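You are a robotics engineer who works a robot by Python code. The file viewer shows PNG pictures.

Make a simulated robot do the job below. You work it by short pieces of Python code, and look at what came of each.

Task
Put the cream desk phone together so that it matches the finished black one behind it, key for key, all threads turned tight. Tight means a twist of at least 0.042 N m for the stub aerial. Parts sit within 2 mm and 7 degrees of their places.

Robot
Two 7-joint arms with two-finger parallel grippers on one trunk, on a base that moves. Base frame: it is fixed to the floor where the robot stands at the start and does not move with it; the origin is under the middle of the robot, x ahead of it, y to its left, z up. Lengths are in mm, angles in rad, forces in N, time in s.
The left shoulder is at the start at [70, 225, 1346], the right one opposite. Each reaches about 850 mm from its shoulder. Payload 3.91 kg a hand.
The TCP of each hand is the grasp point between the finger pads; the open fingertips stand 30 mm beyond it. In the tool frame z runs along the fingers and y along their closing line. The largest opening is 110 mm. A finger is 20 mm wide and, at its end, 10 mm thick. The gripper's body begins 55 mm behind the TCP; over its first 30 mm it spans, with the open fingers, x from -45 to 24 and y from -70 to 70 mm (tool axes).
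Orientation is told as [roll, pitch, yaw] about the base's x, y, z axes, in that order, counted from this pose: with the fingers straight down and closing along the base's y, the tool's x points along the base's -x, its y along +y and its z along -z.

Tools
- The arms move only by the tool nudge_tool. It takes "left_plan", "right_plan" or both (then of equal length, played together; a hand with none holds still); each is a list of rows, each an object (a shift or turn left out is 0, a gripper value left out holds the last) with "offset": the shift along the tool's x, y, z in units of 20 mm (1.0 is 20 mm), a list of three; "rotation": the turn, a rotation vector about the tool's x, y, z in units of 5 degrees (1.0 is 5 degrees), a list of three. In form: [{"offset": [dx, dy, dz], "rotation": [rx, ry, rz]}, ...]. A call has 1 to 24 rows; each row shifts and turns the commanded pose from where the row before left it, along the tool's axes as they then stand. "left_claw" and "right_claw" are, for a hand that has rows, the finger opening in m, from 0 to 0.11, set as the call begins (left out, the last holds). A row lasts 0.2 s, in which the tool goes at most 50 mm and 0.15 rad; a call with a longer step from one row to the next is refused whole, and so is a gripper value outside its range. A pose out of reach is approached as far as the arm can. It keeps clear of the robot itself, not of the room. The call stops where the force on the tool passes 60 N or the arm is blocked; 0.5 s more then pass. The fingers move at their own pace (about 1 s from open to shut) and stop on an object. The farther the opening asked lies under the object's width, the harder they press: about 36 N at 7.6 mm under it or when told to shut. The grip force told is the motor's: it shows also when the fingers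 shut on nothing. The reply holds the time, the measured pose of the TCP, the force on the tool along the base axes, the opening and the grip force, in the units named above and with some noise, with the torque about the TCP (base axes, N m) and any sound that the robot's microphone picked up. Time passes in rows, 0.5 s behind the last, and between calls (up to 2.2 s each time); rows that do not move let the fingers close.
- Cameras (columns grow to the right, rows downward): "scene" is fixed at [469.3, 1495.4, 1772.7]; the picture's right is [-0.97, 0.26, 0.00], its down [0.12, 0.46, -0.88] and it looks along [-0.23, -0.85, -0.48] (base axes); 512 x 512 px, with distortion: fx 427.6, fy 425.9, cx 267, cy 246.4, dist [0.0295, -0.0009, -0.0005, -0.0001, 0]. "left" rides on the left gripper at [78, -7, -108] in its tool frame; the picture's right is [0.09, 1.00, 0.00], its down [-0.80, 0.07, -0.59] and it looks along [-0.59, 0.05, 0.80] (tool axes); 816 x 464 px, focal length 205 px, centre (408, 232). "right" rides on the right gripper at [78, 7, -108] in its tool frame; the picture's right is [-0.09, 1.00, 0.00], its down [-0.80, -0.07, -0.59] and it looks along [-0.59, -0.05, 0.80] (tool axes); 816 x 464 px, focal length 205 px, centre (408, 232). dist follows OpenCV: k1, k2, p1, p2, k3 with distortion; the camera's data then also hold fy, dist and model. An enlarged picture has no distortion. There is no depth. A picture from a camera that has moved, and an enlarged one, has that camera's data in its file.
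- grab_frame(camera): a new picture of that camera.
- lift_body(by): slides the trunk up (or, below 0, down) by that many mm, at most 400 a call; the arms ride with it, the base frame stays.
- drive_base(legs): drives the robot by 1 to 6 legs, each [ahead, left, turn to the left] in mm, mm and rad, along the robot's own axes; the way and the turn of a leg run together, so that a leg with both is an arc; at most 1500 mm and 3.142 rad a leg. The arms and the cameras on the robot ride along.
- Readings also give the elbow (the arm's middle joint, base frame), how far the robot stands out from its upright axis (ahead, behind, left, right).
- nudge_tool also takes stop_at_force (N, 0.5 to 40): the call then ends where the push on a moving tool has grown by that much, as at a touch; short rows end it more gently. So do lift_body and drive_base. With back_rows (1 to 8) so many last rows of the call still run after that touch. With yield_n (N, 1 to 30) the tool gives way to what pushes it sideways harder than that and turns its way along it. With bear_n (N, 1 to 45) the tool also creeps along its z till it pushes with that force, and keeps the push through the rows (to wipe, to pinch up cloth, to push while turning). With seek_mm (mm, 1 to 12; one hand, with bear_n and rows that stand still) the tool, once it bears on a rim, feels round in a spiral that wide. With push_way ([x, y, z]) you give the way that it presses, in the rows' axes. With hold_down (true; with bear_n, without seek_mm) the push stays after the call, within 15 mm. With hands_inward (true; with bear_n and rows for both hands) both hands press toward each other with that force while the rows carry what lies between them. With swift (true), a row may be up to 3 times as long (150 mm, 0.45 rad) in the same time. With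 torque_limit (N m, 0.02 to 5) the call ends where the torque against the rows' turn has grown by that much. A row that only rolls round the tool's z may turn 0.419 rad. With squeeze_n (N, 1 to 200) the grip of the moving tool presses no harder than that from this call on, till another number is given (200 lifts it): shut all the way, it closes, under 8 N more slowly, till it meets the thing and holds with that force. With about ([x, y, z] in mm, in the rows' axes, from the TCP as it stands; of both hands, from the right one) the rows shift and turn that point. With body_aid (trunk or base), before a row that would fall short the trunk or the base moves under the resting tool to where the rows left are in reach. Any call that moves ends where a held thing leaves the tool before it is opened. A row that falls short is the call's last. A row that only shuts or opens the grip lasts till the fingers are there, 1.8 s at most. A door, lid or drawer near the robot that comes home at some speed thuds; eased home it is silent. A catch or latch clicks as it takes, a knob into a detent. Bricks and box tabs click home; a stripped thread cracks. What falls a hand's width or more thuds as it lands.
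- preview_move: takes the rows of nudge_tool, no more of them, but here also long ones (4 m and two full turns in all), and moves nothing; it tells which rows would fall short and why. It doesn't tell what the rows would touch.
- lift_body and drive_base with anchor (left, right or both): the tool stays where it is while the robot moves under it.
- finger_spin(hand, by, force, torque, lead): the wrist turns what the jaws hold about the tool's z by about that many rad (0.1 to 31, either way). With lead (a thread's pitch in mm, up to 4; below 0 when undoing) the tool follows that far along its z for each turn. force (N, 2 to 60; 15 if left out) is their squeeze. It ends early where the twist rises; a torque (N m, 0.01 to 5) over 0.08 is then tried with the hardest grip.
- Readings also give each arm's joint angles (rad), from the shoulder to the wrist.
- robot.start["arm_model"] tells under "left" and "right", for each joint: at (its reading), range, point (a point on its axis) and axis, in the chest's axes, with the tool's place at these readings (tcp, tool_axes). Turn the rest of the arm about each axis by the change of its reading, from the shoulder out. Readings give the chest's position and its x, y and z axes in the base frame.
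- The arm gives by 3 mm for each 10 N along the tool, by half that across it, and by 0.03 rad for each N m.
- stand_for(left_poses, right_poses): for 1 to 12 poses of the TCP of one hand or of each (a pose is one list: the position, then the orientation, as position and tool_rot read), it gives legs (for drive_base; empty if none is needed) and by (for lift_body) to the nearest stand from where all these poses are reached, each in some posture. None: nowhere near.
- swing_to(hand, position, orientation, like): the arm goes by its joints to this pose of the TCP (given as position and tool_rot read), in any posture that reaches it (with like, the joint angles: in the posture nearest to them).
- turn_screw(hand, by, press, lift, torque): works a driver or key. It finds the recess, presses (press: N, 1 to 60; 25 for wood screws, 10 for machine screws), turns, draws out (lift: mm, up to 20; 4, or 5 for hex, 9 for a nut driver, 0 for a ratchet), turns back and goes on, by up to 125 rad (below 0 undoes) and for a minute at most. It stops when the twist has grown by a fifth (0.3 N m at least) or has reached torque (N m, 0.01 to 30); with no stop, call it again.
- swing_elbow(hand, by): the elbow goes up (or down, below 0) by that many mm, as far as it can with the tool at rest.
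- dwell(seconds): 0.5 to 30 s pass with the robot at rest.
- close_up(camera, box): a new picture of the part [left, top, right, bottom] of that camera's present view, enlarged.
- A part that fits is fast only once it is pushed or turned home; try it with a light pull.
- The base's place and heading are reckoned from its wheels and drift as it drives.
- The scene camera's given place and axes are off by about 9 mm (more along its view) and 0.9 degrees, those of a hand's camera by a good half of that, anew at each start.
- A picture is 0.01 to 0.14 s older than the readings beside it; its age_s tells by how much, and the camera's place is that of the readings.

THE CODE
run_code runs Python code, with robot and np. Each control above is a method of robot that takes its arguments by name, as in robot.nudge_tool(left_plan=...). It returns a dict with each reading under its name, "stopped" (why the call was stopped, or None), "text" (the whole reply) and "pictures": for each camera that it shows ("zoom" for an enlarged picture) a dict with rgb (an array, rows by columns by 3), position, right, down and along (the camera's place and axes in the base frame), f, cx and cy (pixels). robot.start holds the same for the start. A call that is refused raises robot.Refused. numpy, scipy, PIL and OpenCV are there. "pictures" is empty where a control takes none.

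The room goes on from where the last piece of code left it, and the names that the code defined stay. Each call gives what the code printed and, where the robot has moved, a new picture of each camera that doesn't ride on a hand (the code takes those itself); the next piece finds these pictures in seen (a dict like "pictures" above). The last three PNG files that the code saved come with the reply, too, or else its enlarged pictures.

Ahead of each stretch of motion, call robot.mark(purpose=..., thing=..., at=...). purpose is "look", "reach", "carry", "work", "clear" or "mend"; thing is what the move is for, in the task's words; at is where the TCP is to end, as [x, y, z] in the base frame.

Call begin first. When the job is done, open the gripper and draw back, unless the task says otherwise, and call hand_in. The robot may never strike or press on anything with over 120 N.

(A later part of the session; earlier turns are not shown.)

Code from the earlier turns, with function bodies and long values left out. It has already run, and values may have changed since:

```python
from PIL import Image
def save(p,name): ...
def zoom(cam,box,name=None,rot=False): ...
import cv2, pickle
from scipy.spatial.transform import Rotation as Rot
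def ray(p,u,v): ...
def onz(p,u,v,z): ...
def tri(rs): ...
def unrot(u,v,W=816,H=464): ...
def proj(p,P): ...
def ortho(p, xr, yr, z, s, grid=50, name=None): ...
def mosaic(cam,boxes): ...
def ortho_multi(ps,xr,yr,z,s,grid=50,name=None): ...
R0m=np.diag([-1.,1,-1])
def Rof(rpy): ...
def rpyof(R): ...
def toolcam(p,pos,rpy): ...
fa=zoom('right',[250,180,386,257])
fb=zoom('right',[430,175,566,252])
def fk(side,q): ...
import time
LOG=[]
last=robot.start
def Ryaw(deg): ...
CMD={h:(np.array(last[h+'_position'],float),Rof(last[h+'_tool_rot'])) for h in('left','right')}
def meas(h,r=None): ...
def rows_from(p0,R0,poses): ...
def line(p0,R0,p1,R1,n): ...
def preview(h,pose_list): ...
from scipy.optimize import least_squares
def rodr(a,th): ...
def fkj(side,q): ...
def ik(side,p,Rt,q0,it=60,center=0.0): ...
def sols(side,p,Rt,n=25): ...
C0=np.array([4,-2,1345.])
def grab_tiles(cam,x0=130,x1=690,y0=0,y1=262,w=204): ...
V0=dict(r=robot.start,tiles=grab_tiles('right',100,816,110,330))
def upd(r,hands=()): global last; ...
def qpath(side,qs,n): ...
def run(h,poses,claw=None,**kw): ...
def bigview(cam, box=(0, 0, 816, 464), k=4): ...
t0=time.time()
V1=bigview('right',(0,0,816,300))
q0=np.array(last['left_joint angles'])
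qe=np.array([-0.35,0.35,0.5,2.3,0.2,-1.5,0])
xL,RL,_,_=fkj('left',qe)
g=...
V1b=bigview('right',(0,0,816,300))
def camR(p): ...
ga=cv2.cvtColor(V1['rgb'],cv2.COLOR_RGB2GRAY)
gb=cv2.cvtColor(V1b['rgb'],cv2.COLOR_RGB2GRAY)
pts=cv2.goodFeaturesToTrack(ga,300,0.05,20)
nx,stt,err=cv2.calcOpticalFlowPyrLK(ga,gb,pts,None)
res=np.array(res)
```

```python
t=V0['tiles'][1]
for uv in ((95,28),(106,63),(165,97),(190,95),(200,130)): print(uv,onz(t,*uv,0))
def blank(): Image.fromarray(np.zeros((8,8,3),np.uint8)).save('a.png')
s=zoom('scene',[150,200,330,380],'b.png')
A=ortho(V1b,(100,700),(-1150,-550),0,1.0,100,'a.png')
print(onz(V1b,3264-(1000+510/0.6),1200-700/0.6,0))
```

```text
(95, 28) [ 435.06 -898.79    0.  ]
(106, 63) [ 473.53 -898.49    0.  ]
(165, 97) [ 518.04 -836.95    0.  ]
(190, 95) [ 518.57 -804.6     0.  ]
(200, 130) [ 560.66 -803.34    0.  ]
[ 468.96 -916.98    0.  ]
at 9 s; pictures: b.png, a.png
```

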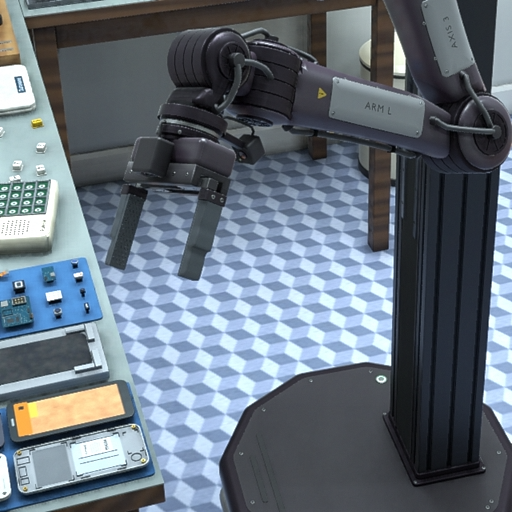

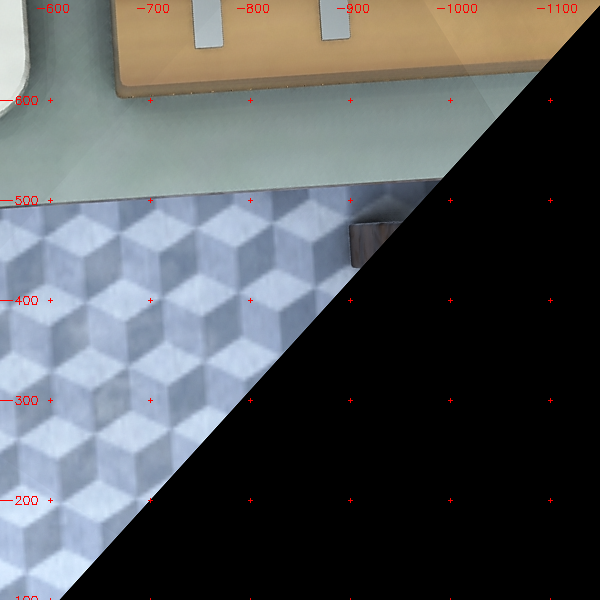

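```python
s=zoom('scene',[50,185,130,265]); blank()
def v1(u,v): return ray(V1b,3264-(1000+u/0.6),1200-v/0.6)
print('eye1',tri([v1(1090,172),ray(s,305,52)]))
print('eye2',tri([v1(1295,262),ray(s,302,27)]))
print('col top',tri([ray(g,816-697,464-152),ray(s,208,36)]))
print('9',tri([v1(693,192),ray(s,318,279)]),onz(V1b,3264-(1000+693/0.6),1200-192/0.6,787))
print('post top',tri([v1(520,101),ray(s,420,245)]))
for nm,uv,z in (('base corner',(729,215),777),('base corner2',(957,346),777),('col socket',(750,190),800),('white blk',(657,168),777),('stand corner',(612,200),785)):
    print(nm,onz(V1b,3264-(1000+uv[0]/0.6),1200-uv[1]/0.6,z))
```

```text
eye1 (array([ 774.33, -728.51,  946.22]), [7.1, 7.1])
eye2 (array([ 781.27, -789.15,  944.9 ]), [7.9, 7.9])
col top (array([ 836.46, -676.46,  986.93]), [5.6, 5.6])
9 (array([ 784.69, -624.66,  797.  ]), [3.4, 3.4]) [ 789.87 -624.18  787.  ]
post top (array([ 691.67, -509.33,  870.75]), [1.3, 1.3])
base corner [ 800.36 -653.69  777.  ]
base corner2 [ 814.18 -800.19  777.  ]
col socket [ 810.29 -651.6   800.  ]
white blk [ 800.14 -592.87  777.  ]
stand corner [ 738.41 -585.64  785.  ]
at 9 s; pictures: a.png
```

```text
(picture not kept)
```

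```python
robot.mark(purpose='reach',thing='END key',at=[760,-1200,812])
r=upd(robot.drive_base(legs=[[223,-629,0]]),['left','right']); print(r['text'])
V2=bigview('right',(100,0,716,300))
Image.fromarray(V2['rgb'][::-1,::-1]).resize((1232,600)).save('a.png')
```

```text
t: 12.8
left_position: [594.9, -114.1, 1105.1]
left_tool_rot: [0.446, -0.657, 0.309]
left_force: [0.0, 0.1, 0.3]
left_torque: [0.01, -0.01, 0.03]
left_width: 109.7
left_finger_force: 0.0
left_joint angles: [-0.353, 0.326, 0.515, 2.307, 0.192, -1.489, -0.017]
left_elbow: [206.8, -296.6, 1078.4]
right_position: [751.9, -1174.3, 1000.4]
right_tool_rot: [0.002, -0.001, 0.939]
right_force: [0.4, -0.3, -0.4]
right_torque: [0.02, -0.02, 0.01]
right_width: 110.0
right_finger_force: 0.1
right_joint angles: [0.588, 0.365, 0.618, 1.134, -0.314, -1.824, -1.318]
right_elbow: [465.3, -966.2, 1127.2]
trunk travel left (down, up): [-842.0, 98.0]
robot x, y, heading: [219.4, -628.9, 0.017]
stands out: [582.0, 265.0, 580.0, 637.0]
chest position: [227.0, -628.0, 1346.0]
chest axes: [[0.9999, 0.017, -0.0026], [-0.017, 0.9999, -0.0008], [0.0025, 0.0008, 1.0]]
stops so far: 1
at 13 s; pictures: scene, a.png
```

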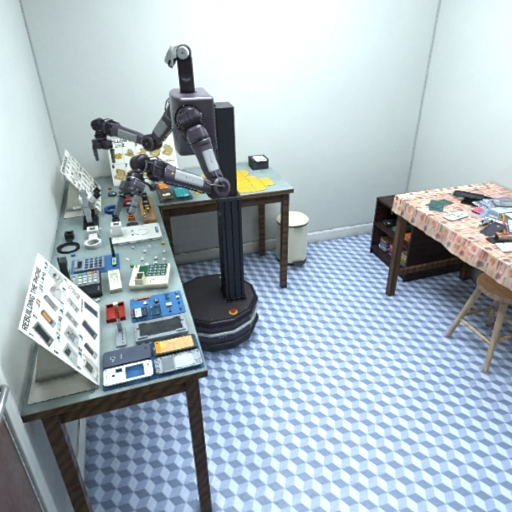

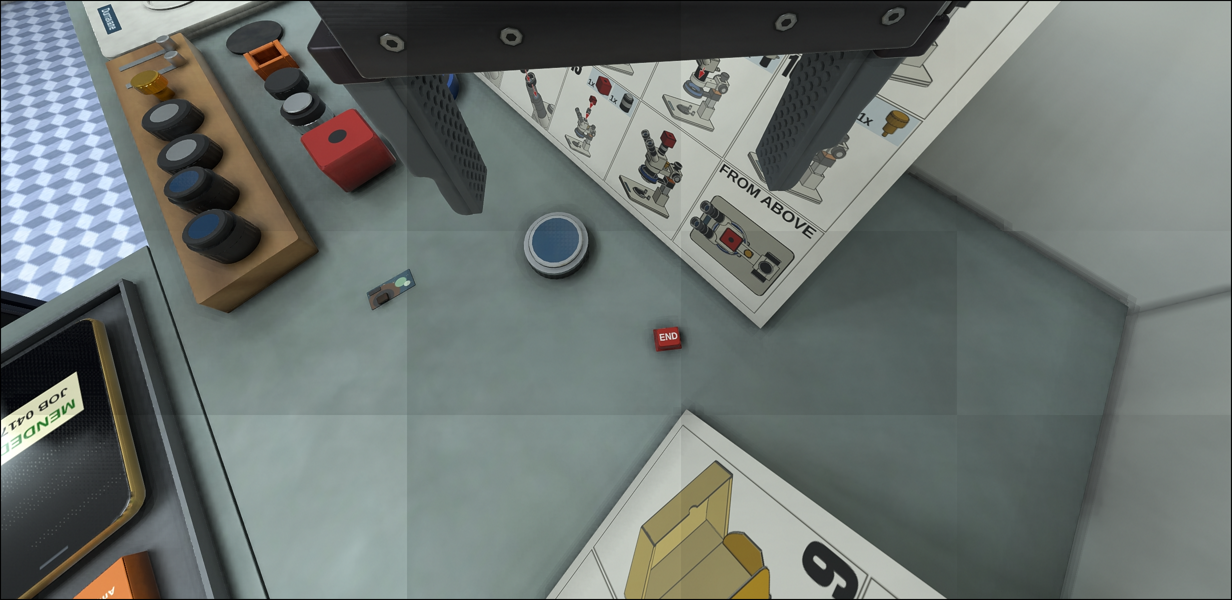

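```python
def proj(p,P):
    P=np.asarray(P,float); d=P-np.array(p['position']); z=d@np.array(p['along'])
    return np.stack([p['cx']+p['f']*(d@np.array(p['right']))/z, p['cy']+p.get('fy',p['f'])*(d@np.array(p['down']))/z],-1)
def zoomat(P,k=6,cam='right',name=None):
    g=robot.grab_frame(camera=cam)['pictures'][cam]
    u,v=proj(g,P); w=816/k;h=464/k
    x=int(np.clip(u-w/2,0,816-w));y=int(np.clip(v-h/2,0,464-h-1))
    return zoom(cam,[x,y,int(x+w),int(y+h)],name,True)
E=onz(V2,2464-668*2,1200-337*2,787); print(E)
print('sign corners',onz(V2,2464-762*2,1200-328*2,780),onz(V2,2464-686*2,1200-408*2,780))
e0=zoomat(E)
robot.mark(purpose='reach',thing='END key',at=[float(E[0]),float(E[1]),812])
r=upd(robot.lift_body(by=-85),['left','right']); print(r['text'])
V3=bigview('right',(200,0,616,300))
e1=zoomat(E)
Image.fromarray(np.hstack([ortho(p,(E[0]-25,E[0]+25),(E[1]-25,E[1]+25),787,10,10) for p in(e0,e1)])).save('a.png')
```

```text
[  767.25 -1212.16   787.  ]
sign corners [  825.61 -1253.53   780.  ] [  746.61 -1250.3    780.  ]
t: 14.5
left_position: [597.1, -115.3, 1021.5]
left_tool_rot: [0.447, -0.659, 0.308]
left_force: [0.1, -0.6, 0.3]
left_torque: [0.01, 0.03, 0.02]
left_width: 109.7
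left_finger_force: 0.1
left_joint angles: [-0.353, 0.326, 0.515, 2.309, 0.185, -1.489, -0.01]
left_elbow: [208.1, -299.7, 992.9]
right_position: [752.9, -1175.5, 915.5]
right_tool_rot: [0.003, -0.001, 0.939]
right_force: [0.6, -0.7, 0.4]
right_torque: [0.0, 0.03, 0.01]
right_width: 110.0
right_finger_force: 0.1
right_joint angles: [0.583, 0.363, 0.606, 1.14, -0.272, -1.822, -1.349]
right_elbow: [463.1, -969.9, 1039.6]
trunk travel left (down, up): [-757.0, 183.0]
robot x, y, heading: [219.5, -629.1, 0.017]
stands out: [582.0, 265.0, 579.0, 638.0]
chest position: [226.4, -629.4, 1262.2]
chest axes: [[0.9999, 0.0169, -0.0027], [-0.0169, 0.9999, 0.0004], [0.0028, -0.0003, 1.0]]
stops so far: 1
at 14 s; pictures: scene, a.png
```

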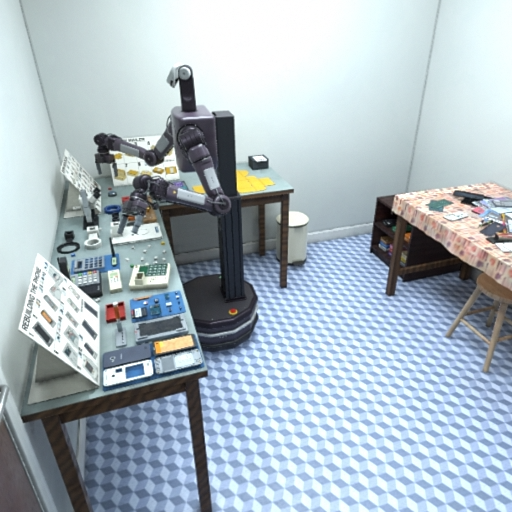

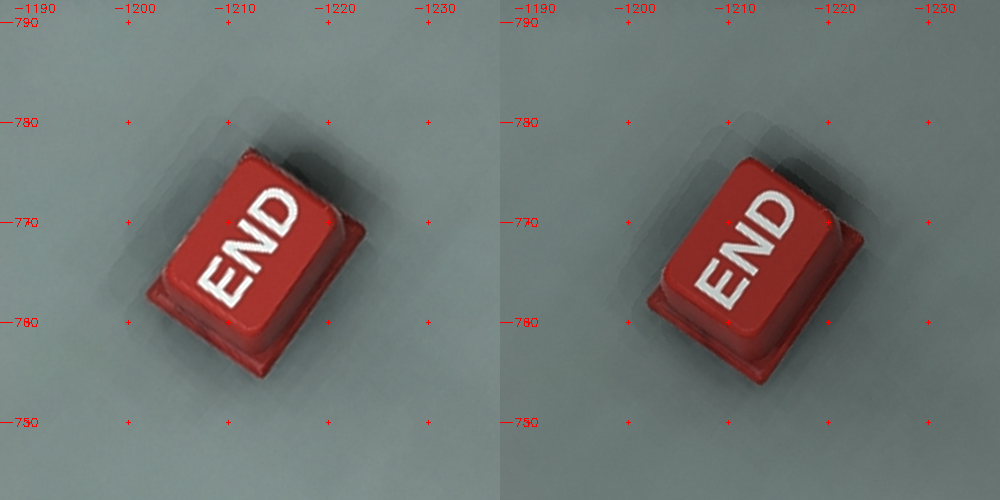

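```python
def crop(p,u,v,r=30,k=6):
    im=p['rgb']; M=np.array([[1/k,0,u-r-0.5+0.5/k],[0,1/k,v-r-0.5+0.5/k]])
    o=cv2.warpAffine(im,M,(2*r*k,2*r*k),flags=cv2.INTER_CUBIC|cv2.WARP_INVERSE_MAP)
    for i in range(-r,r,10):
        cv2.line(o,((i+r)*k,0),((i+r)*k,8),(255,255,0),1); cv2.putText(o,str(u+i),((i+r)*k+2,18),0,0.35,(255,255,0),1)
        cv2.line(o,(0,(i+r)*k),(8,(i+r)*k),(255,255,0),1); cv2.putText(o,str(v+i),(10,(i+r)*k+4),0,0.35,(255,255,0),1)
    return o
fa2=zoom('right',[250,180,386,257]); fb2=zoom('right',[430,175,566,252])
Image.fromarray(np.vstack([np.hstack([crop(p,487,148),crop(p,529,267),crop(q,270,111),crop(q,255,242)]) for p,q in((fa,fb),(fa2,fb2))])).save('a.png')
```

```text
at 14 s; pictures: a.png
```

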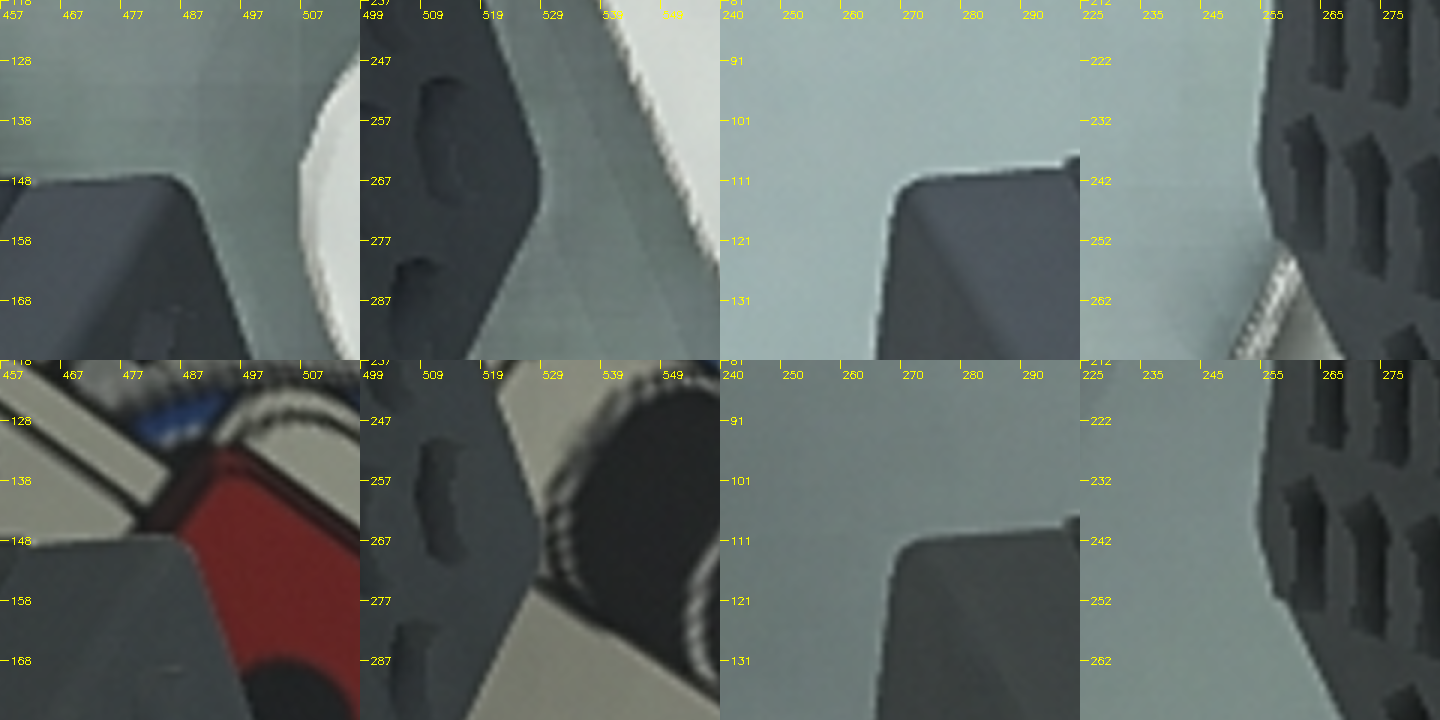

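```python
CAMN_t=np.array([78.,7.,-108.])
al=np.array([-0.5915,-0.0515,0.8046]); al/=np.linalg.norm(al); rt=np.array([-0.0872,0.9962,0.]); rt-=al*(rt@al); rt/=np.linalg.norm(rt)
CAMN_R=np.array([rt,np.cross(al,rt),al]).T   # camera axes in the tool frame (nominal)
def norm_uv(p,u,v): return np.array([(u-p['cx'])/p['f'],(v-p['cy'])/p['f']])
FO=[((1,-55),norm_uv(fa,487.8,146.4)),((-1,-55),norm_uv(fa,530.3,268)),((1,55),norm_uv(fb,269.3,111)),((-1,55),norm_uv(fb,254,241))]
def fres(x,FO,wr=1/0.006):
    Rc=CAMN_R@Rot.from_rotvec(x[3:6]).as_matrix(); t=CAMN_t+x[:3]; out=[]
    for (sx,y),uv in FO:
        d=Rc.T@(np.array([sx*x[6],y,30])-t); out+=list((d[:2]/d[2]-uv)*1229)
    return np.r_[out,x[3:6]*wr]
s=least_squares(fres,np.r_[np.zeros(6),10],args=(FO,)); print(s.x[:3],s.x[3:6]*1000,s.x[6],s.fun)
s0=least_squares(fres,np.r_[np.zeros(6),10],args=(FO,1e5)); print(s0.x[:3],s0.x[3:6]*1000,s0.x[6],s0.fun)
HE=s.x[:6].copy()
def toolpose(p):
    # tool pose that goes with a picture's nominal camera pose
    Rt=camR(p); U,_,Vt=np.linalg.svd(Rt); Rt=U@Vt@CAMN_R.T
    return np.array(p['position'])-Rt@CAMN_t,Rt
def withpose(p,pt,Rt,he=None):
    he=HE if he is None else he
    Rc=Rt@CAMN_R@Rot.from_rotvec(he[3:6]).as_matrix()
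    return dict(p,position=pt+Rt@(CAMN_t+he[:3]),right=Rc[:,0],down=Rc[:,1],along=Rc[:,2])
def fix(p,he=None): return withpose(p,*toolpose(p),he)
E=np.array([768,-1211.6,787.])
uv0,uv1=proj(e0,E),proj(e1,E+[-0.2,0.2,0])
print(tri([ray(fix(e0),*uv0),ray(fix(e1),*uv1)]),onz(fix(e1),*uv1,787),toolpose(e1)[0],toolpose(e0)[0])
```

```text
[ 3.31  4.03 -2.61] [-0.31  0.07 -2.66] 9.5462263104867 [ 0.14  0.11 -0.14  0.    0.07 -0.14 -0.08  0.03 -0.05  0.01 -0.44]
[ 3.27  3.99 -2.64] [-0.  0. -0.] 9.54469008349145 [ 0.09  1.3   0.09  1.08 -0.18 -1.26  0.01 -1.04 -0.    0.   -0.02]
(array([  763.64, -1211.66,   787.17]), [0.2, 0.2]) [  763.63 -1211.48   787.  ] [  752.62 -1173.71   916.11] [  752.64 -1173.3   1002.32]
at 14 s; pictures: none, as the robot has not moved
```

```python
def path(p0,R0,wps,R1=None,yaw_by=None,vmax=38,wmax=0.135,rad=25,rspan=(0,1),nmin=2):
    # polyline with rounded corners; the turn is spread over rspan of the way
    P=[np.array(p0,float)]+[np.array(w,float) for w in wps]; pts=[P[0]]
    for i in range(1,len(P)-1):
        a,b,c=P[i-1],P[i],P[i+1]
        la=np.linalg.norm(a-b);lc=np.linalg.norm(c-b)
        ra=min(rad,la*(0.5 if i>1 else 0.7));rc=min(rad,lc*(0.5 if i<len(P)-2 else 0.7))
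        A=b+(a-b)*ra/max(la,1e-9);Cc=b+(c-b)*rc/max(lc,1e-9)
        pts+=list(np.linspace(pts[-1],A,40)[1:])
        for t in np.linspace(0,1,30)[1:]: pts.append((1-t)**2*A+2*t*(1-t)*b+t*t*Cc)
    pts+=list(np.linspace(pts[-1],P[-1],60)[1:]); pts=np.array(pts)
    s=np.r_[0,np.cumsum(np.linalg.norm(np.diff(pts,axis=0),axis=1))]; Lh=s[-1]
    u=s/Lh if Lh>1e-6 else np.linspace(0,1,len(s))
    f=np.clip((u-rspan[0])/(rspan[1]-rspan[0]),0,1)
    R1=R0 if R1 is None else R1
    if yaw_by is None:
        rv=Rot.from_matrix(R0.T@R1).as_rotvec(); Rf=lambda k:R0@Rot.from_rotvec(rv*k).as_matrix(); ang=np.linalg.norm(rv)
    else:
        Z=lambda a:Rot.from_rotvec([0,0,a]).as_matrix()
        rv=Rot.from_matrix((Z(yaw_by)@R0).T@R1).as_rotvec(); Rf=lambda k:Z(yaw_by*k)@R0@Rot.from_rotvec(rv*k).as_matrix(); ang=np.hypot(yaw_by,np.linalg.norm(rv))
    tt=np.r_[0,np.cumsum(np.maximum(np.diff(s)/vmax,np.diff(f)*ang/wmax)+1e-9)]; T=tt[-1]
    n=max(nmin,int(np.ceil(T+1.2)))
    w=np.ones(n); 
    if n>=3: w[0]=0.5; w[-1]=0.3
    if n>=6: w[-2]=0.75; n2=n
    while T*w.max()/w.sum()>1.0: w=np.insert(w,len(w)//2,1.0)
    ts=np.cumsum(w)/w.sum()*T
    return [(np.array([np.interp(t,tt,pts[:,k]) for k in range(3)]),Rf(np.interp(t,tt,f))) for t in ts]
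def go(h,wps,R1=None,claw=None,check=True,call={},**kw):
    pl=path(*CMD[h],wps,R1,**kw)
    if check:
        for i in range(1):
            t=preview(h,pl[:24])['text']
            if 'every row' not in t: raise Exception(t)
    while pl:
        n=len(pl) if len(pl)<=24 else min(24,(len(pl)+1)//2)
        r=run(h,pl[:n],claw,**call); pl=pl[n:]; claw=None
        if r['stopped']: break
    return r
robot.mark(purpose='reach',thing='END key',at=[763.6,-1211.5,812])
r=go('right',[(763.6,-1211.5,842)],Ryaw(55),claw=30,vmax=20)
print(r['right_joint angles'])
e2=zoom('right',[330,165,466,242],'a.png')
```

```text
right pos [  762.4 -1211.8   842.7] err [-1.2 -0.3  0.7] rot err [-0.33 -2.21 -2.93] F [0.0, 0.6, 0.7] w 29.6 gf 0.1 stop None t 16.1
[0.658, 0.487, 0.534, 0.74, -0.264, -1.532, -1.384]
at 16 s; pictures: scene, a.png
```

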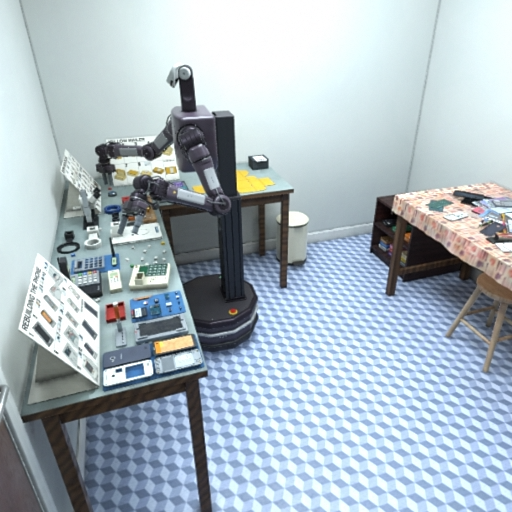

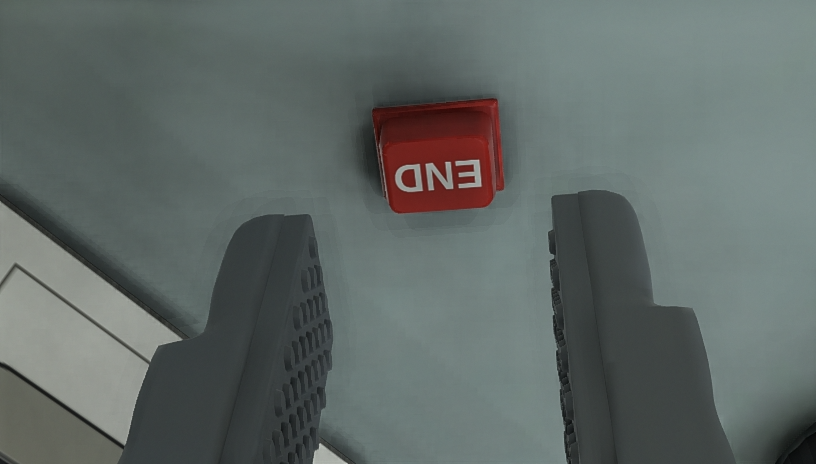

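```python
Image.fromarray(np.vstack([np.hstack([crop(e2,312,214),crop(e2,328,330),crop(e2,552,195),crop(e2,555,310)]),np.hstack([crop(e2,380,120),crop(e2,490,115),crop(e2,390,200),crop(e2,492,195)])])).save('a.png')
```

```text
at 16 s; pictures: a.png
```

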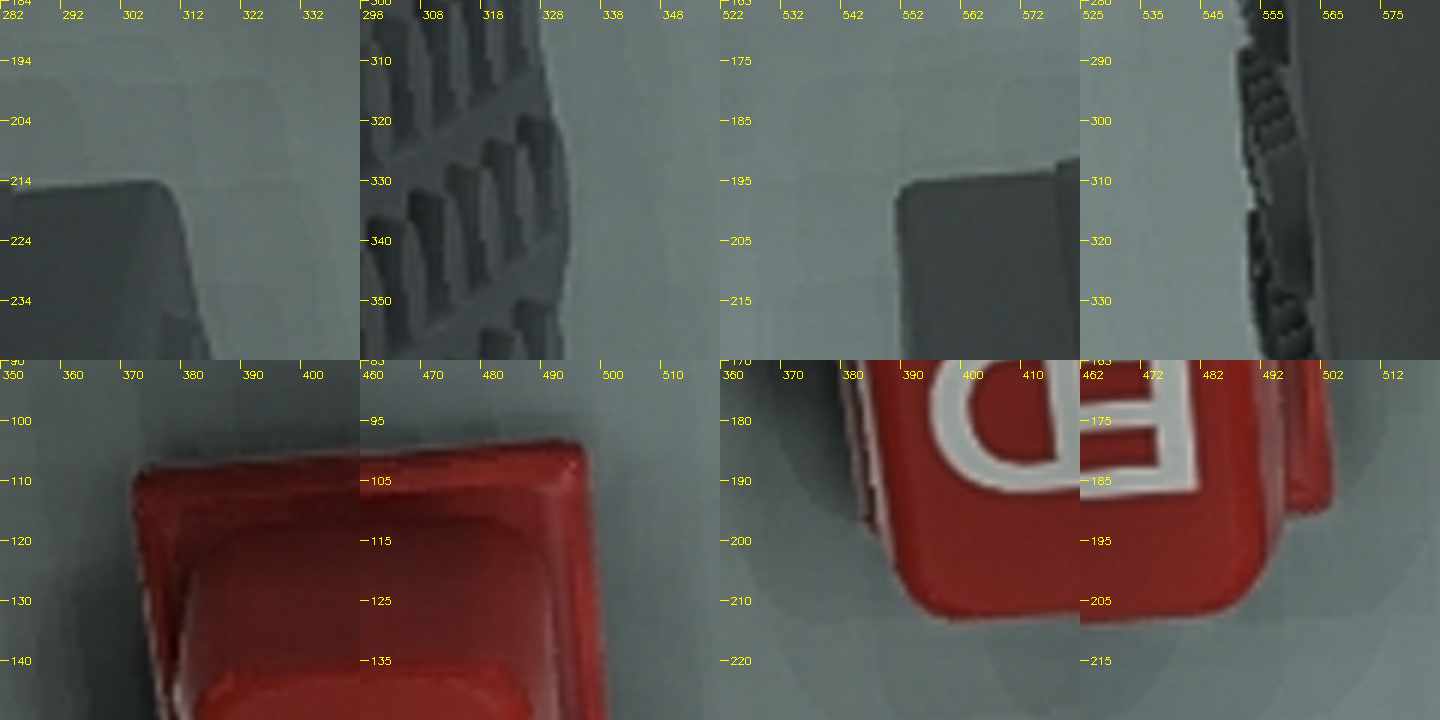

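```python
def fres2(x,w2):
    F=[((sx,np.sign(y)*(55+x[7])),uv) for (sx,y),uv in FO]+[((1,-(w2/2+x[7])),norm_uv(e2,311.2,213.5)),((1,w2/2+x[7]),norm_uv(e2,551,195.3))]
    return fres(x,F)
for w2 in (29.6,30):
    s=least_squares(fres2,np.r_[np.zeros(6),10,0],args=(w2,)); print(w2,s.x[:3],s.x[3:6]*1000,s.x[6:],s.fun)
HE=s.x[:6].copy()
def intool(p,he=None):
    # picture in a frame at the TCP whose axes are those of the base at yaw 0 (z up)
    return withpose(p,np.zeros(3),R0m,he)
print(tri([ray(fix(e0),*uv0),ray(fix(e1),*uv1),ray(fix(e2),438,174)]))
q=intool(e2)
for z in (-63,-65,-67):
    a,b,c=[onz(q,u,v,z) for u,v in((371.7,107.8),(497.6,97.6))]+[onz(q,504.3,190.5,z+1.2)]
    print(z,a,b,c,np.linalg.norm(a-b),np.linalg.norm((c-b)[:2]))
ortho(q,(-20,20),(-25,25),-55,16,5,'a.png');
```

```text
29.6 [ 4.36  4.39 -4.41] [-0.46 -1.05 -2.78] [9.66 0.71] [ 0.06  0.21 -0.17 -0.02 -0.03 -0.09 -0.09  0.06  0.11 -0.03  0.1  -0.12 -0.08 -0.18 -0.46]
30 [ 3.96  4.34 -3.7 ] [-0.46 -1.05 -2.78] [9.62 0.44] [ 0.06  0.21 -0.17 -0.02 -0.03 -0.09 -0.09  0.06  0.11 -0.03  0.1  -0.12 -0.08 -0.18 -0.46]
(array([  765.33, -1211.82,   781.43]), [0.5, 0.5, 0.8])
-63 [ -9.53  -9.78 -63.  ] [ -9.54   9.16 -63.  ] [  5.2    9.14 -61.8 ] 18.948283098992707 14.74092724356409
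-65 [ -8.7  -10.03 -65.  ] [ -8.71   9.14 -65.  ] [  6.2    9.11 -63.8 ] 19.16521070507487 14.916588858472327
-67 [ -7.88 -10.27 -67.  ] [ -7.88   9.11 -67.  ] [  7.21   9.09 -65.8 ] 19.382138311157036 15.092250475089031
at 16 s; pictures: a.png
```

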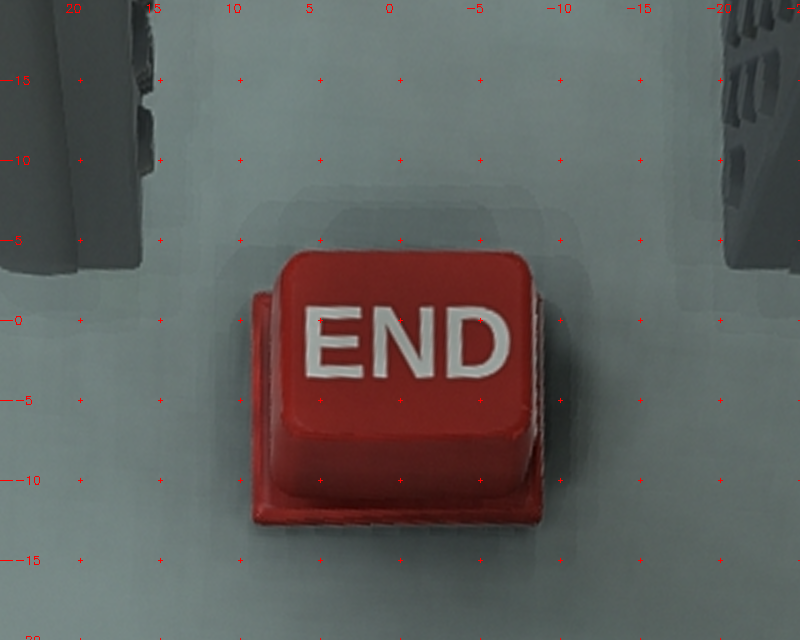

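```python
p,Rm=CMD['right']
zs=list(np.linspace(842,813,7)[1:])+list(np.linspace(813,797,13)[1:])
r=run('right',[(np.array([p[0],p[1],z]),Rm) for z in zs],stop_at_force=2.5)
print(r['text'])
e3=zoom('right',[330,185,466,262],'a.png'); print(toolpose(e3)[0])
```

```text
right pos [  763.6 -1211.3   810.1] err [ 0.   0.2 13.1] rot err [ 0.24 -1.39 -2.93] F [-1.5, 0.3, 0.0] w 29.7 gf 0.1 stop stopped in row 11 (right hand): the force on the tool changed by as much as was asked; the commanded pose now lies on the row's line, as far along as the tool got t 18.7
t: 18.7
left_position: [596.2, -113.6, 1019.1]
left_tool_rot: [0.448, -0.657, 0.307]
left_force: [0.6, 1.0, -0.1]
left_torque: [0.01, 0.0, 0.02]
left_width: 109.7
left_finger_force: 0.0
left_joint angles: [-0.353, 0.323, 0.517, 2.306, 0.185, -1.487, -0.012]
left_elbow: [208.7, -299.7, 992.3]
right_position: [763.6, -1211.3, 810.1]
right_tool_rot: [-0.001, -0.001, 0.957]
right_force: [-1.5, 0.3, 0.0]
right_torque: [0.05, -0.04, -0.01]
right_width: 29.7
right_finger_force: 0.1
right_joint angles: [0.686, 0.508, 0.49, 0.597, -0.241, -1.417, -1.391]
right_elbow: [475.1, -1004.0, 1073.7]
right joints allow a turn about the tool's z of: [5.411, -2.094]
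trunk travel left (down, up): [-757.0, 183.0]
robot x, y, heading: [219.5, -629.1, 0.017]
stands out: [590.0, 265.0, 579.0, 676.0]
chest position: [226.6, -629.5, 1262.2]
chest axes: [[0.9999, 0.0169, -0.0029], [-0.0169, 0.9999, 0.0004], [0.0029, -0.0004, 1.0]]
stops so far: 1
stopped in row 11 (right hand): the force on the tool changed by as much as was asked; the commanded pose now lies on the row's line, as far along as the tool got
[  764.23 -1210.79   810.42]
at 19 s; pictures: scene, a.png
```

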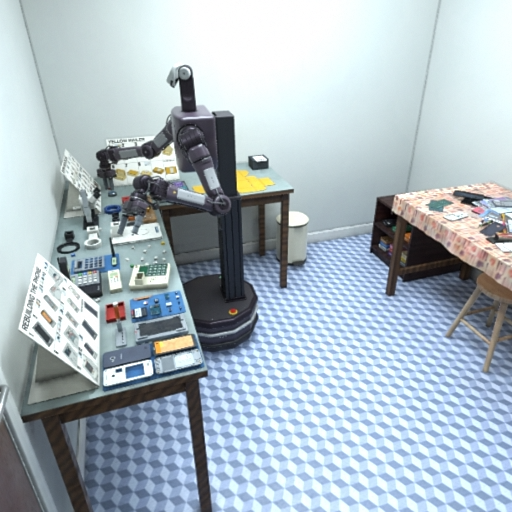

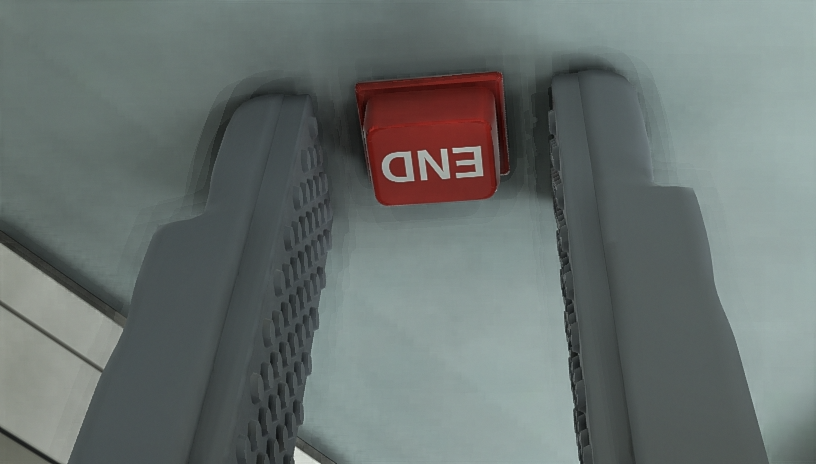

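```python
Image.fromarray(np.vstack([np.hstack([crop(e3,365,100),crop(e3,492,90),crop(e3,385,190),crop(e3,495,180)]),np.hstack([crop(e3,375,135),crop(e3,492,125),crop(e3,312,100),crop(e3,552,80)])])).save('a.png')
q=intool(e3); print(toolpose(e2)[0])
ortho(q,(-15,15),(-20,20),-20,24,5,'b.png');
```

```text
[  764.56 -1212.64   842.57]
at 19 s; pictures: a.png, b.png
```

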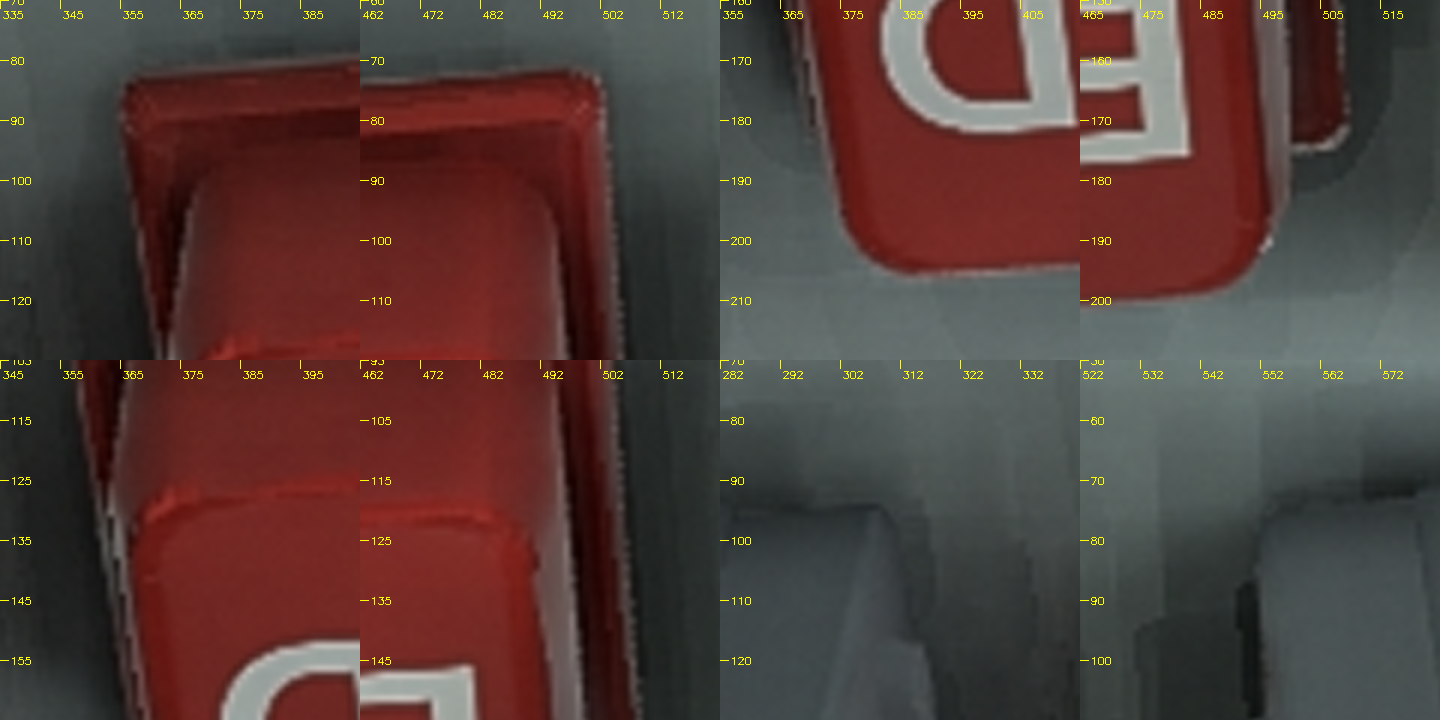

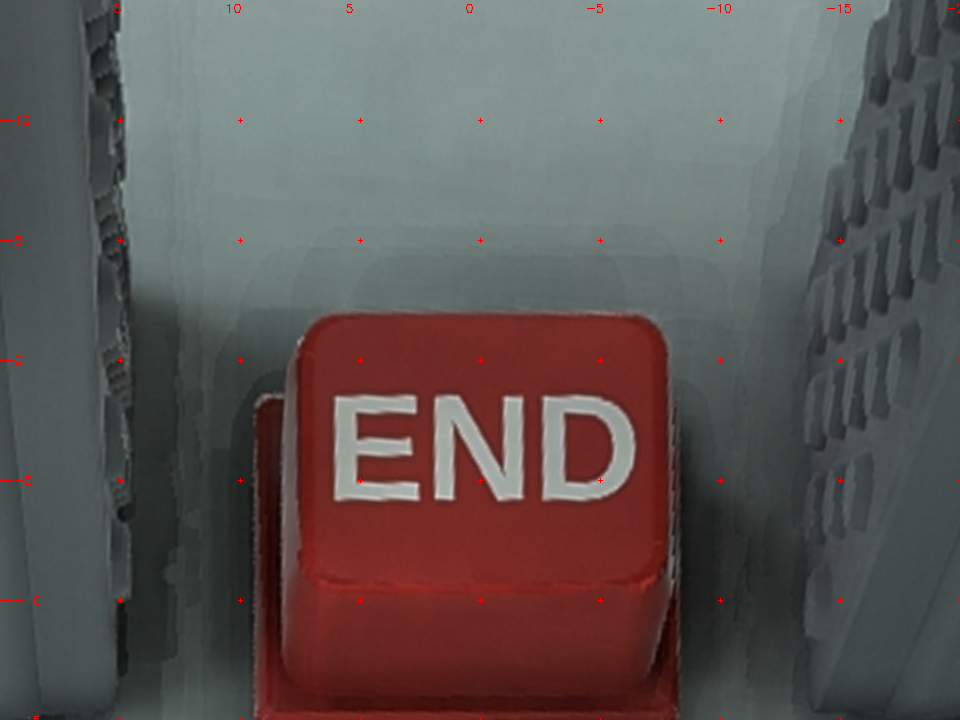

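```python
for z in (-30,-30.5,-31):
    a,b,c=onz(q,354.8,82.5,z),onz(q,502,70.7,z),onz(q,510.3,174.5,z+1.2)
    print(z,a,b,c,np.linalg.norm(a-b),np.linalg.norm((c-b)[:2]),'centre',(a+c)/2)
for z in (-22,-21,-20,-19,-18):
    qq=withpose(e3,np.zeros(3),R0m)
    pts=[onz(qq,*proj(qq,[x,y,-20]),z) for x,y in((2.0,0),(-9.4,0),(-3.7,7.6),(-3.7,-7.8))]
    print(z,'top centre x',(pts[0][0]+pts[1][0])/2,'y',(pts[2][1]+pts[3][1])/2,'size',pts[0][0]-pts[1][0],pts[2][1]-pts[3][1])
blank()
```

```text
-30 [-10.7   -9.64 -30.  ] [-10.77   9.25 -30.  ] [  3.95   9.31 -28.8 ] 18.883938547589956 14.725853858714038 centre [ -3.37  -0.16 -29.4 ]
-30.5 [-10.45  -9.71 -30.5 ] [-10.52   9.24 -30.5 ] [  4.26   9.31 -29.3 ] 18.950573552362403 14.780405285351172 centre [ -3.09  -0.2  -29.9 ]
-31 [-10.2   -9.79 -31.  ] [-10.27   9.23 -31.  ] [  4.57   9.3  -29.8 ] 19.017208557134857 14.834956712343251 centre [ -2.81  -0.24 -30.4 ]
-22 top centre x -2.5115879126166973 y -0.27366718611564256 size 11.573124889500505 15.633870464763818
-21 top centre x -3.1057939563083394 y -0.18683359305782332 size 11.486562444750248 15.516935232381908
-20 top centre x -3.6999999999999815 y -0.10000000000000187 size 11.399999999999991 15.399999999999995
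-19 top centre x -4.294206043691624 y -0.013166406942182185 size 11.313437555249763 15.283064767618084
-18 top centre x -4.888412087383266 y 0.07366718611563883 size 11.226875110499506 15.16612953523617
at 19 s; pictures: a.png
```

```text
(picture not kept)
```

```python
def hand2base(Rm): return Rm@R0m   # columns: hand-forward, hand-left, up
pm=(meas('right')[0]+toolpose(e3)[0])/2
CMD['right']=(np.array([763.6,-1211.5,pm[2]]),Ryaw(55))
p,Rm=CMD['right']
tg=p+hand2base(Rm)@[-3.1,-0.2,4.5]
robot.mark(purpose='reach',thing='END key',at=tg.tolist())
r=run('right',[(p+hand2base(Rm)@[-1.2,-0.1,3.0],Rm),(tg,Rm)])
e4=zoom('right',[330,185,466,262]); q=intool(e4)
ortho(q,(-15,15),(-20,20),-25.5,16,5,'a.png');
```

```text
right pos [  761.3 -1215.1   813. ] err [-0.69 -0.95 -1.76] rot err [ 0.49 -2.79 -0.93] F [0.0, 0.0, -0.1] w 29.6 gf 0.1 stop None t 19.4
at 19 s; pictures: scene, a.png
```

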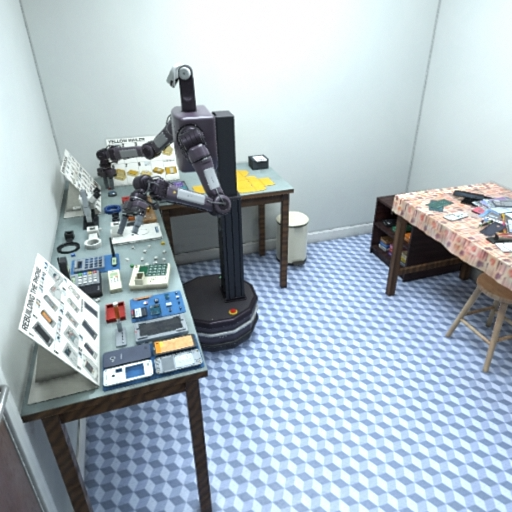

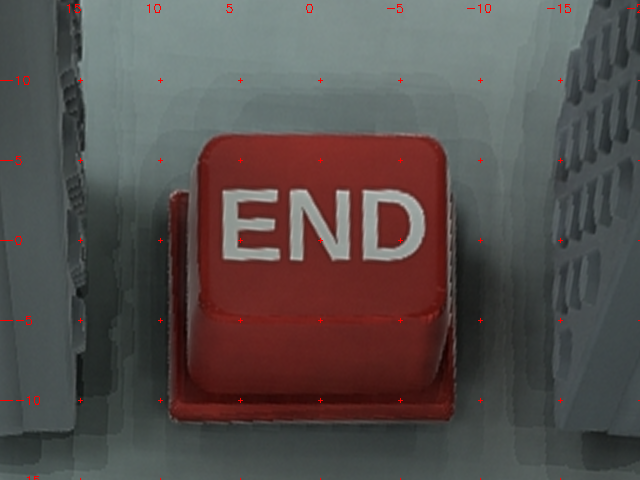

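```python
from scipy.spatial import ConvexHull
from scipy.ndimage import map_coordinates, gaussian_filter
def rrect(a,b,r,z,n=4):
    out=[]
    for sx,sy,t0 in((1,1,0),(-1,1,90),(-1,-1,180),(1,-1,270)):
        for t in np.radians(np.linspace(t0,t0+90,n)): out.append([sx*(a-r)+r*np.cos(t),sy*(b-r)+r*np.sin(t),z])
    return np.array(out)
KD=dict(fa=7.45,fb=9.5,fh=1.2,h=9.5,ta=5.75,tb=7.75,ba=6.0,bb=8.0)
def keyparts(d=None):
    d=d or KD
    return [np.vstack([rrect(d['fa']-.25,d['fb']-.25,.3,0,2),rrect(d['fa'],d['fb'],.5,.3,2),rrect(d['fa'],d['fb'],.5,d['fh']-.3,2),rrect(d['fa']-.25,d['fb']-.25,.3,d['fh'],2)]),
            np.vstack([rrect(d['ba'],d['bb'],2,d['fh']),rrect(d['ta'],d['tb'],2,d['h']-.3),rrect(d['ta']-.3,d['tb']-.3,1.8,d['h'])])]
def fingers(w):
    out=[]
    for s in(-1,1):
        out.append(np.array([[x,s*(w/2+y),z] for x in(-10,10) for y,z in((-0.5,-30.3),(11,-30.3),(-0.5,55),(25,55))]))
    return out
def place(V,x): # x: position, yaw, roll, pitch
    e=[x[4] if len(x)>4 else 0,x[5] if len(x)>5 else 0,x[3]]
    return V@Rot.from_euler('xyz',e).as_matrix().T+x[:3]
def outline(q,parts,occ,step=3.,margin=3):
    U=[proj(q,V) for V in parts]; Hs=[ConvexHull(u) for u in U]; Ho=[ConvexHull(proj(q,V)) for V in occ]; S=[]
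    for i,(u,Hh) in enumerate(zip(U,Hs)):
        vs=Hh.vertices
        for a,b in zip(vs,np.roll(vs,-1)):
            d=u[b]-u[a];Ln=np.linalg.norm(d);n=int(Ln/step+0.3)
            for t in (np.arange(n)+.5)/max(n,1):
                pt=u[a]+d*t
                if any((H2.equations[:,:2]@pt+H2.equations[:,2]).max()<margin for H2 in Ho+[h for j,h in enumerate(Hs) if j!=i]): continue
                S.append((i,a,b,t,d[1]/Ln,-d[0]/Ln))
    return np.array(S)
def spts(parts,S):
    return np.array([parts[int(i)][int(a)]*(1-t)+parts[int(i)][int(b)]*t for i,a,b,t,_,_ in S])
def findedge(img,uv,n,rg):
    ts=np.arange(-rg-1,rg+1.01,0.25); T=np.stack([-n[:,1],n[:,0]],1)
    prof=0
    for o in(-1,0,1):
        P=uv[:,None]+ts[None,:,None]*n[:,None]+o*T[:,None]-0.5
        prof=prof+np.stack([map_coordinates(img[...,c],[P[...,1],P[...,0]],order=1,mode='nearest') for c in range(3)],-1)/3
    G=np.linalg.norm(prof[:,8:]-prof[:,:-8],axis=-1); tm=ts[4:-4]
    G2=G*np.exp(-0.5*(tm/(rg*0.9))**2)
    k=np.clip(G2.argmax(1),2,len(tm)-3); i=np.arange(len(k))
    a,b,c=G[i,k-2],G[i,k],G[i,k+2]
    return tm[k]+np.clip(0.5*(a-c)/(a-2*b+c-1e-9),-1,1)*0.5,b
def fitmodel(q,partsfun,x0,free,occ=(),ranges=(12,6,3,2,2),prior=None,show=None,gmin=12):
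    img=gaussian_filter(q['rgb'].astype(np.float32),(0.6,0.6,0)); x=np.array(x0,float); free=list(free)
    for rg in ranges:
        parts=partsfun(x); S=outline(q,parts,occ); uv=proj(q,spts(parts,S)); n=S[:,4:6]
        ins=(uv[:,0]>3)&(uv[:,1]>3)&(uv[:,0]<img.shape[1]-3)&(uv[:,1]<img.shape[0]-3)
        t,g=findedge(img,uv,n,rg); ok=(g>gmin)&ins; S=S[ok];n=n[ok];tg=uv[ok]+n*t[ok,None]
        def f(v):
            y=x.copy();y[free]=v; r=((proj(q,spts(partsfun(y),S))-tg)*n).sum(1)
            return r if prior is None else np.r_[r,prior(y)]
        s=least_squares(f,x[free],loss='cauchy',f_scale=max(0.4,rg/5)); x[free]=s.x
    res=s.fun[:len(S)]
    if show is not None:
        k=3; c=tg.mean(0); r_=int(max(60,np.abs(tg-c).max()+25)); k=max(1,int(220/r_+0.5)); o=crop(q,int(c[0]),int(c[1]),r_,k)
        for a_,e in zip(proj(q,spts(partsfun(x),S)),res):
            cv2.circle(o,tuple(((a_-[int(c[0])-r_,int(c[1])-r_])*k).astype(int).tolist()),1,(0,255,0) if abs(e)<1 else (255,0,255),-1)
        show.append(cv2.resize(o,(400,400),interpolation=cv2.INTER_AREA))
    return x,float(np.median(np.abs(res))),len(S),float((np.abs(res)<1).mean())
def kp(x): return [place(V,x) for V in keyparts()]
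sh=[]
def kp_d(x):
    d=dict(KD,fa=x[4],fb=x[5],h=x[6],tb=x[7],bb=x[7]+0.25); return [place(V,x[:4]) for V in keyparts(d)]
x,*st_=fitmodel(intool(e3),kp_d,[-3.1,-0.2,-30.5,0,7.45,9.5,9.5,7.75],[0,1,3,4,5,6,7],fingers(29.6),show=sh); print(x,st_)
KD.update(fa=x[4],fb=x[5],h=x[6],tb=x[7],bb=x[7]+0.25)
for e,z in((e2,-63),(e4,-35)):
    print(fitmodel(intool(e),kp,[0,0,z,0],[0,1,2,3],fingers(29.6),show=sh))
Image.fromarray(np.hstack(sh)).save('a.png')
```

```text
[ -2.09  -0.29 -30.5    0.     8.4    8.32   8.11   7.9 ] [0.16102864141775663, 115, 0.9304347826086956]
(array([ -0.34,   0.87, -64.9 ,   0.01]), 0.1584842090075101, 72, 0.9583333333333334)
(array([  1.81,  -0.2 , -34.79,   0.  ]), 0.1573532653557298, 105, 0.9714285714285714)
at 19 s; pictures: a.png
```

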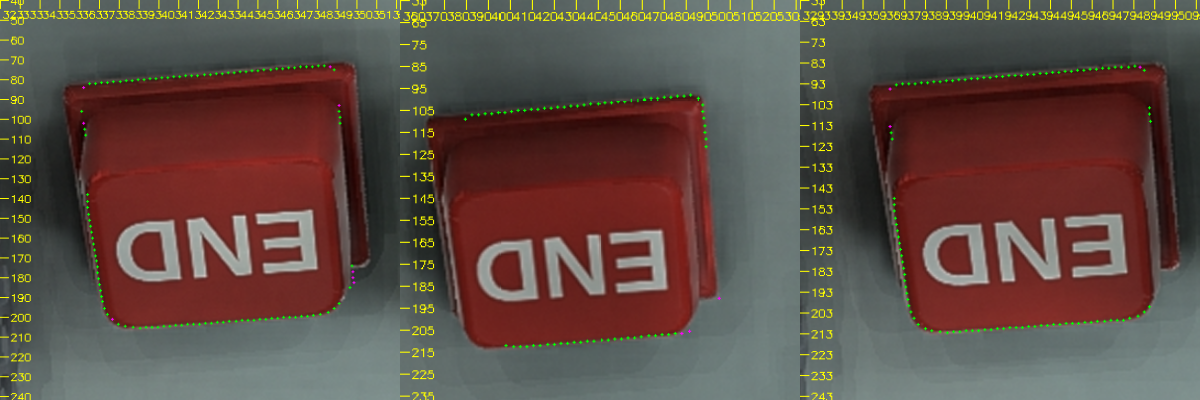

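```python
KD=dict(fa=7.45,fb=9.5,fh=1.2,h=9.5,ta=5.75,tb=7.75,ba=6.0,bb=8.0)
def chroma(q):
    a=q['rgb'].astype(np.float32)+8; s=a.sum(-1,keepdims=True)
    return dict(q,rgb=np.clip(a/s*300,0,255).astype(np.uint8))
sh=[]
x,*st_=fitmodel(chroma(intool(e3)),kp_d,[-3.1,-0.2,-30.5,0,7.45,9.5,9.5,7.75],[0,1,3,4,5,6,7],fingers(29.6),ranges=(3,2,2),show=sh); print(x,st_)
for e,x0 in((e2,[-2.1,-0.3,-63,0]),(e4,[1,0,-35,0])):
    print(fitmodel(chroma(intool(e)),kp,x0,[0,1,2,3],fingers(29.6),ranges=(6,3,2,2),show=sh))
Image.fromarray(np.hstack(sh)).save('a.png')
```

```text
[ -3.1   -0.25 -30.5    0.01   7.4    9.33   9.67   7.81] [0.17860495435995466, 147, 0.9523809523809523]
(array([ -1.75,  -0.33, -63.69,   0.01]), 0.24628918639323966, 138, 0.9565217391304348)
(array([  0.84,  -0.29, -34.75,   0.  ]), 0.2878096635907924, 141, 0.8723404255319149)
at 19 s; pictures: a.png
```

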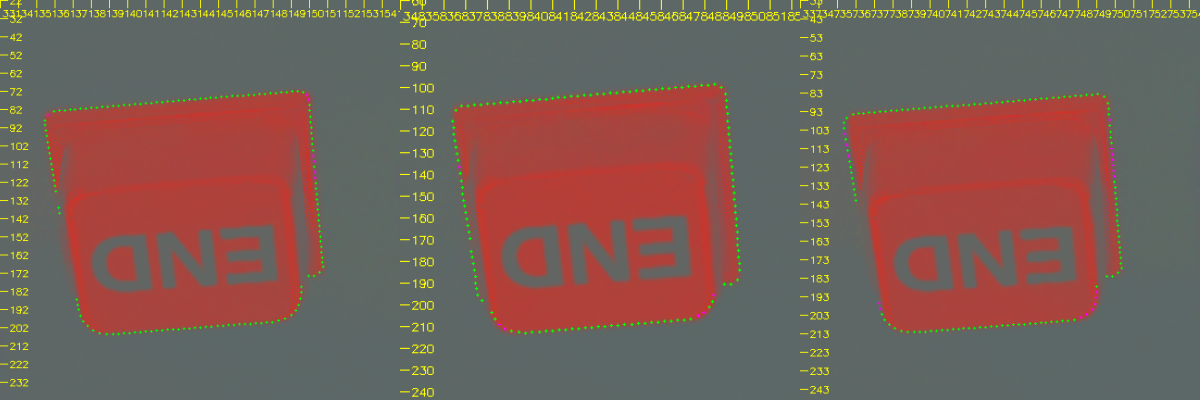

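```python
KD.update(fa=7.45,fb=9.45,h=9.6)
p,Rm=CMD['right']
r=run('right',[(p,Rm)],claw=0,squeeze_n=12); print(r['text'][-400:])
e5=zoom('right',[330,185,466,262],'a.png')
```

```text
right pos [  761.9 -1213.4   814.5] err [-0.09  0.75 -0.26] rot err [ 4.51  2.94 -1.93] F [1.2, 0.5, 0.2] w 15.9 gf 10.7 stop None t 21.0
.248, -1.431, -1.393]
right_elbow: [476.7, -1007.7, 1074.9]
right joints allow a turn about the tool's z of: [5.411, -2.094]
trunk travel left (down, up): [-757.0, 183.0]
robot x, y, heading: [219.5, -629.1, 0.017]
stands out: [588.0, 265.0, 579.0, 679.0]
chest position: [226.8, -629.8, 1262.2]
chest axes: [[0.9999, 0.0169, -0.003], [-0.0169, 0.9999, 0.0007], [0.003, -0.0006, 1.0]]
stops so far: 1
at 21 s; pictures: scene, a.png
```

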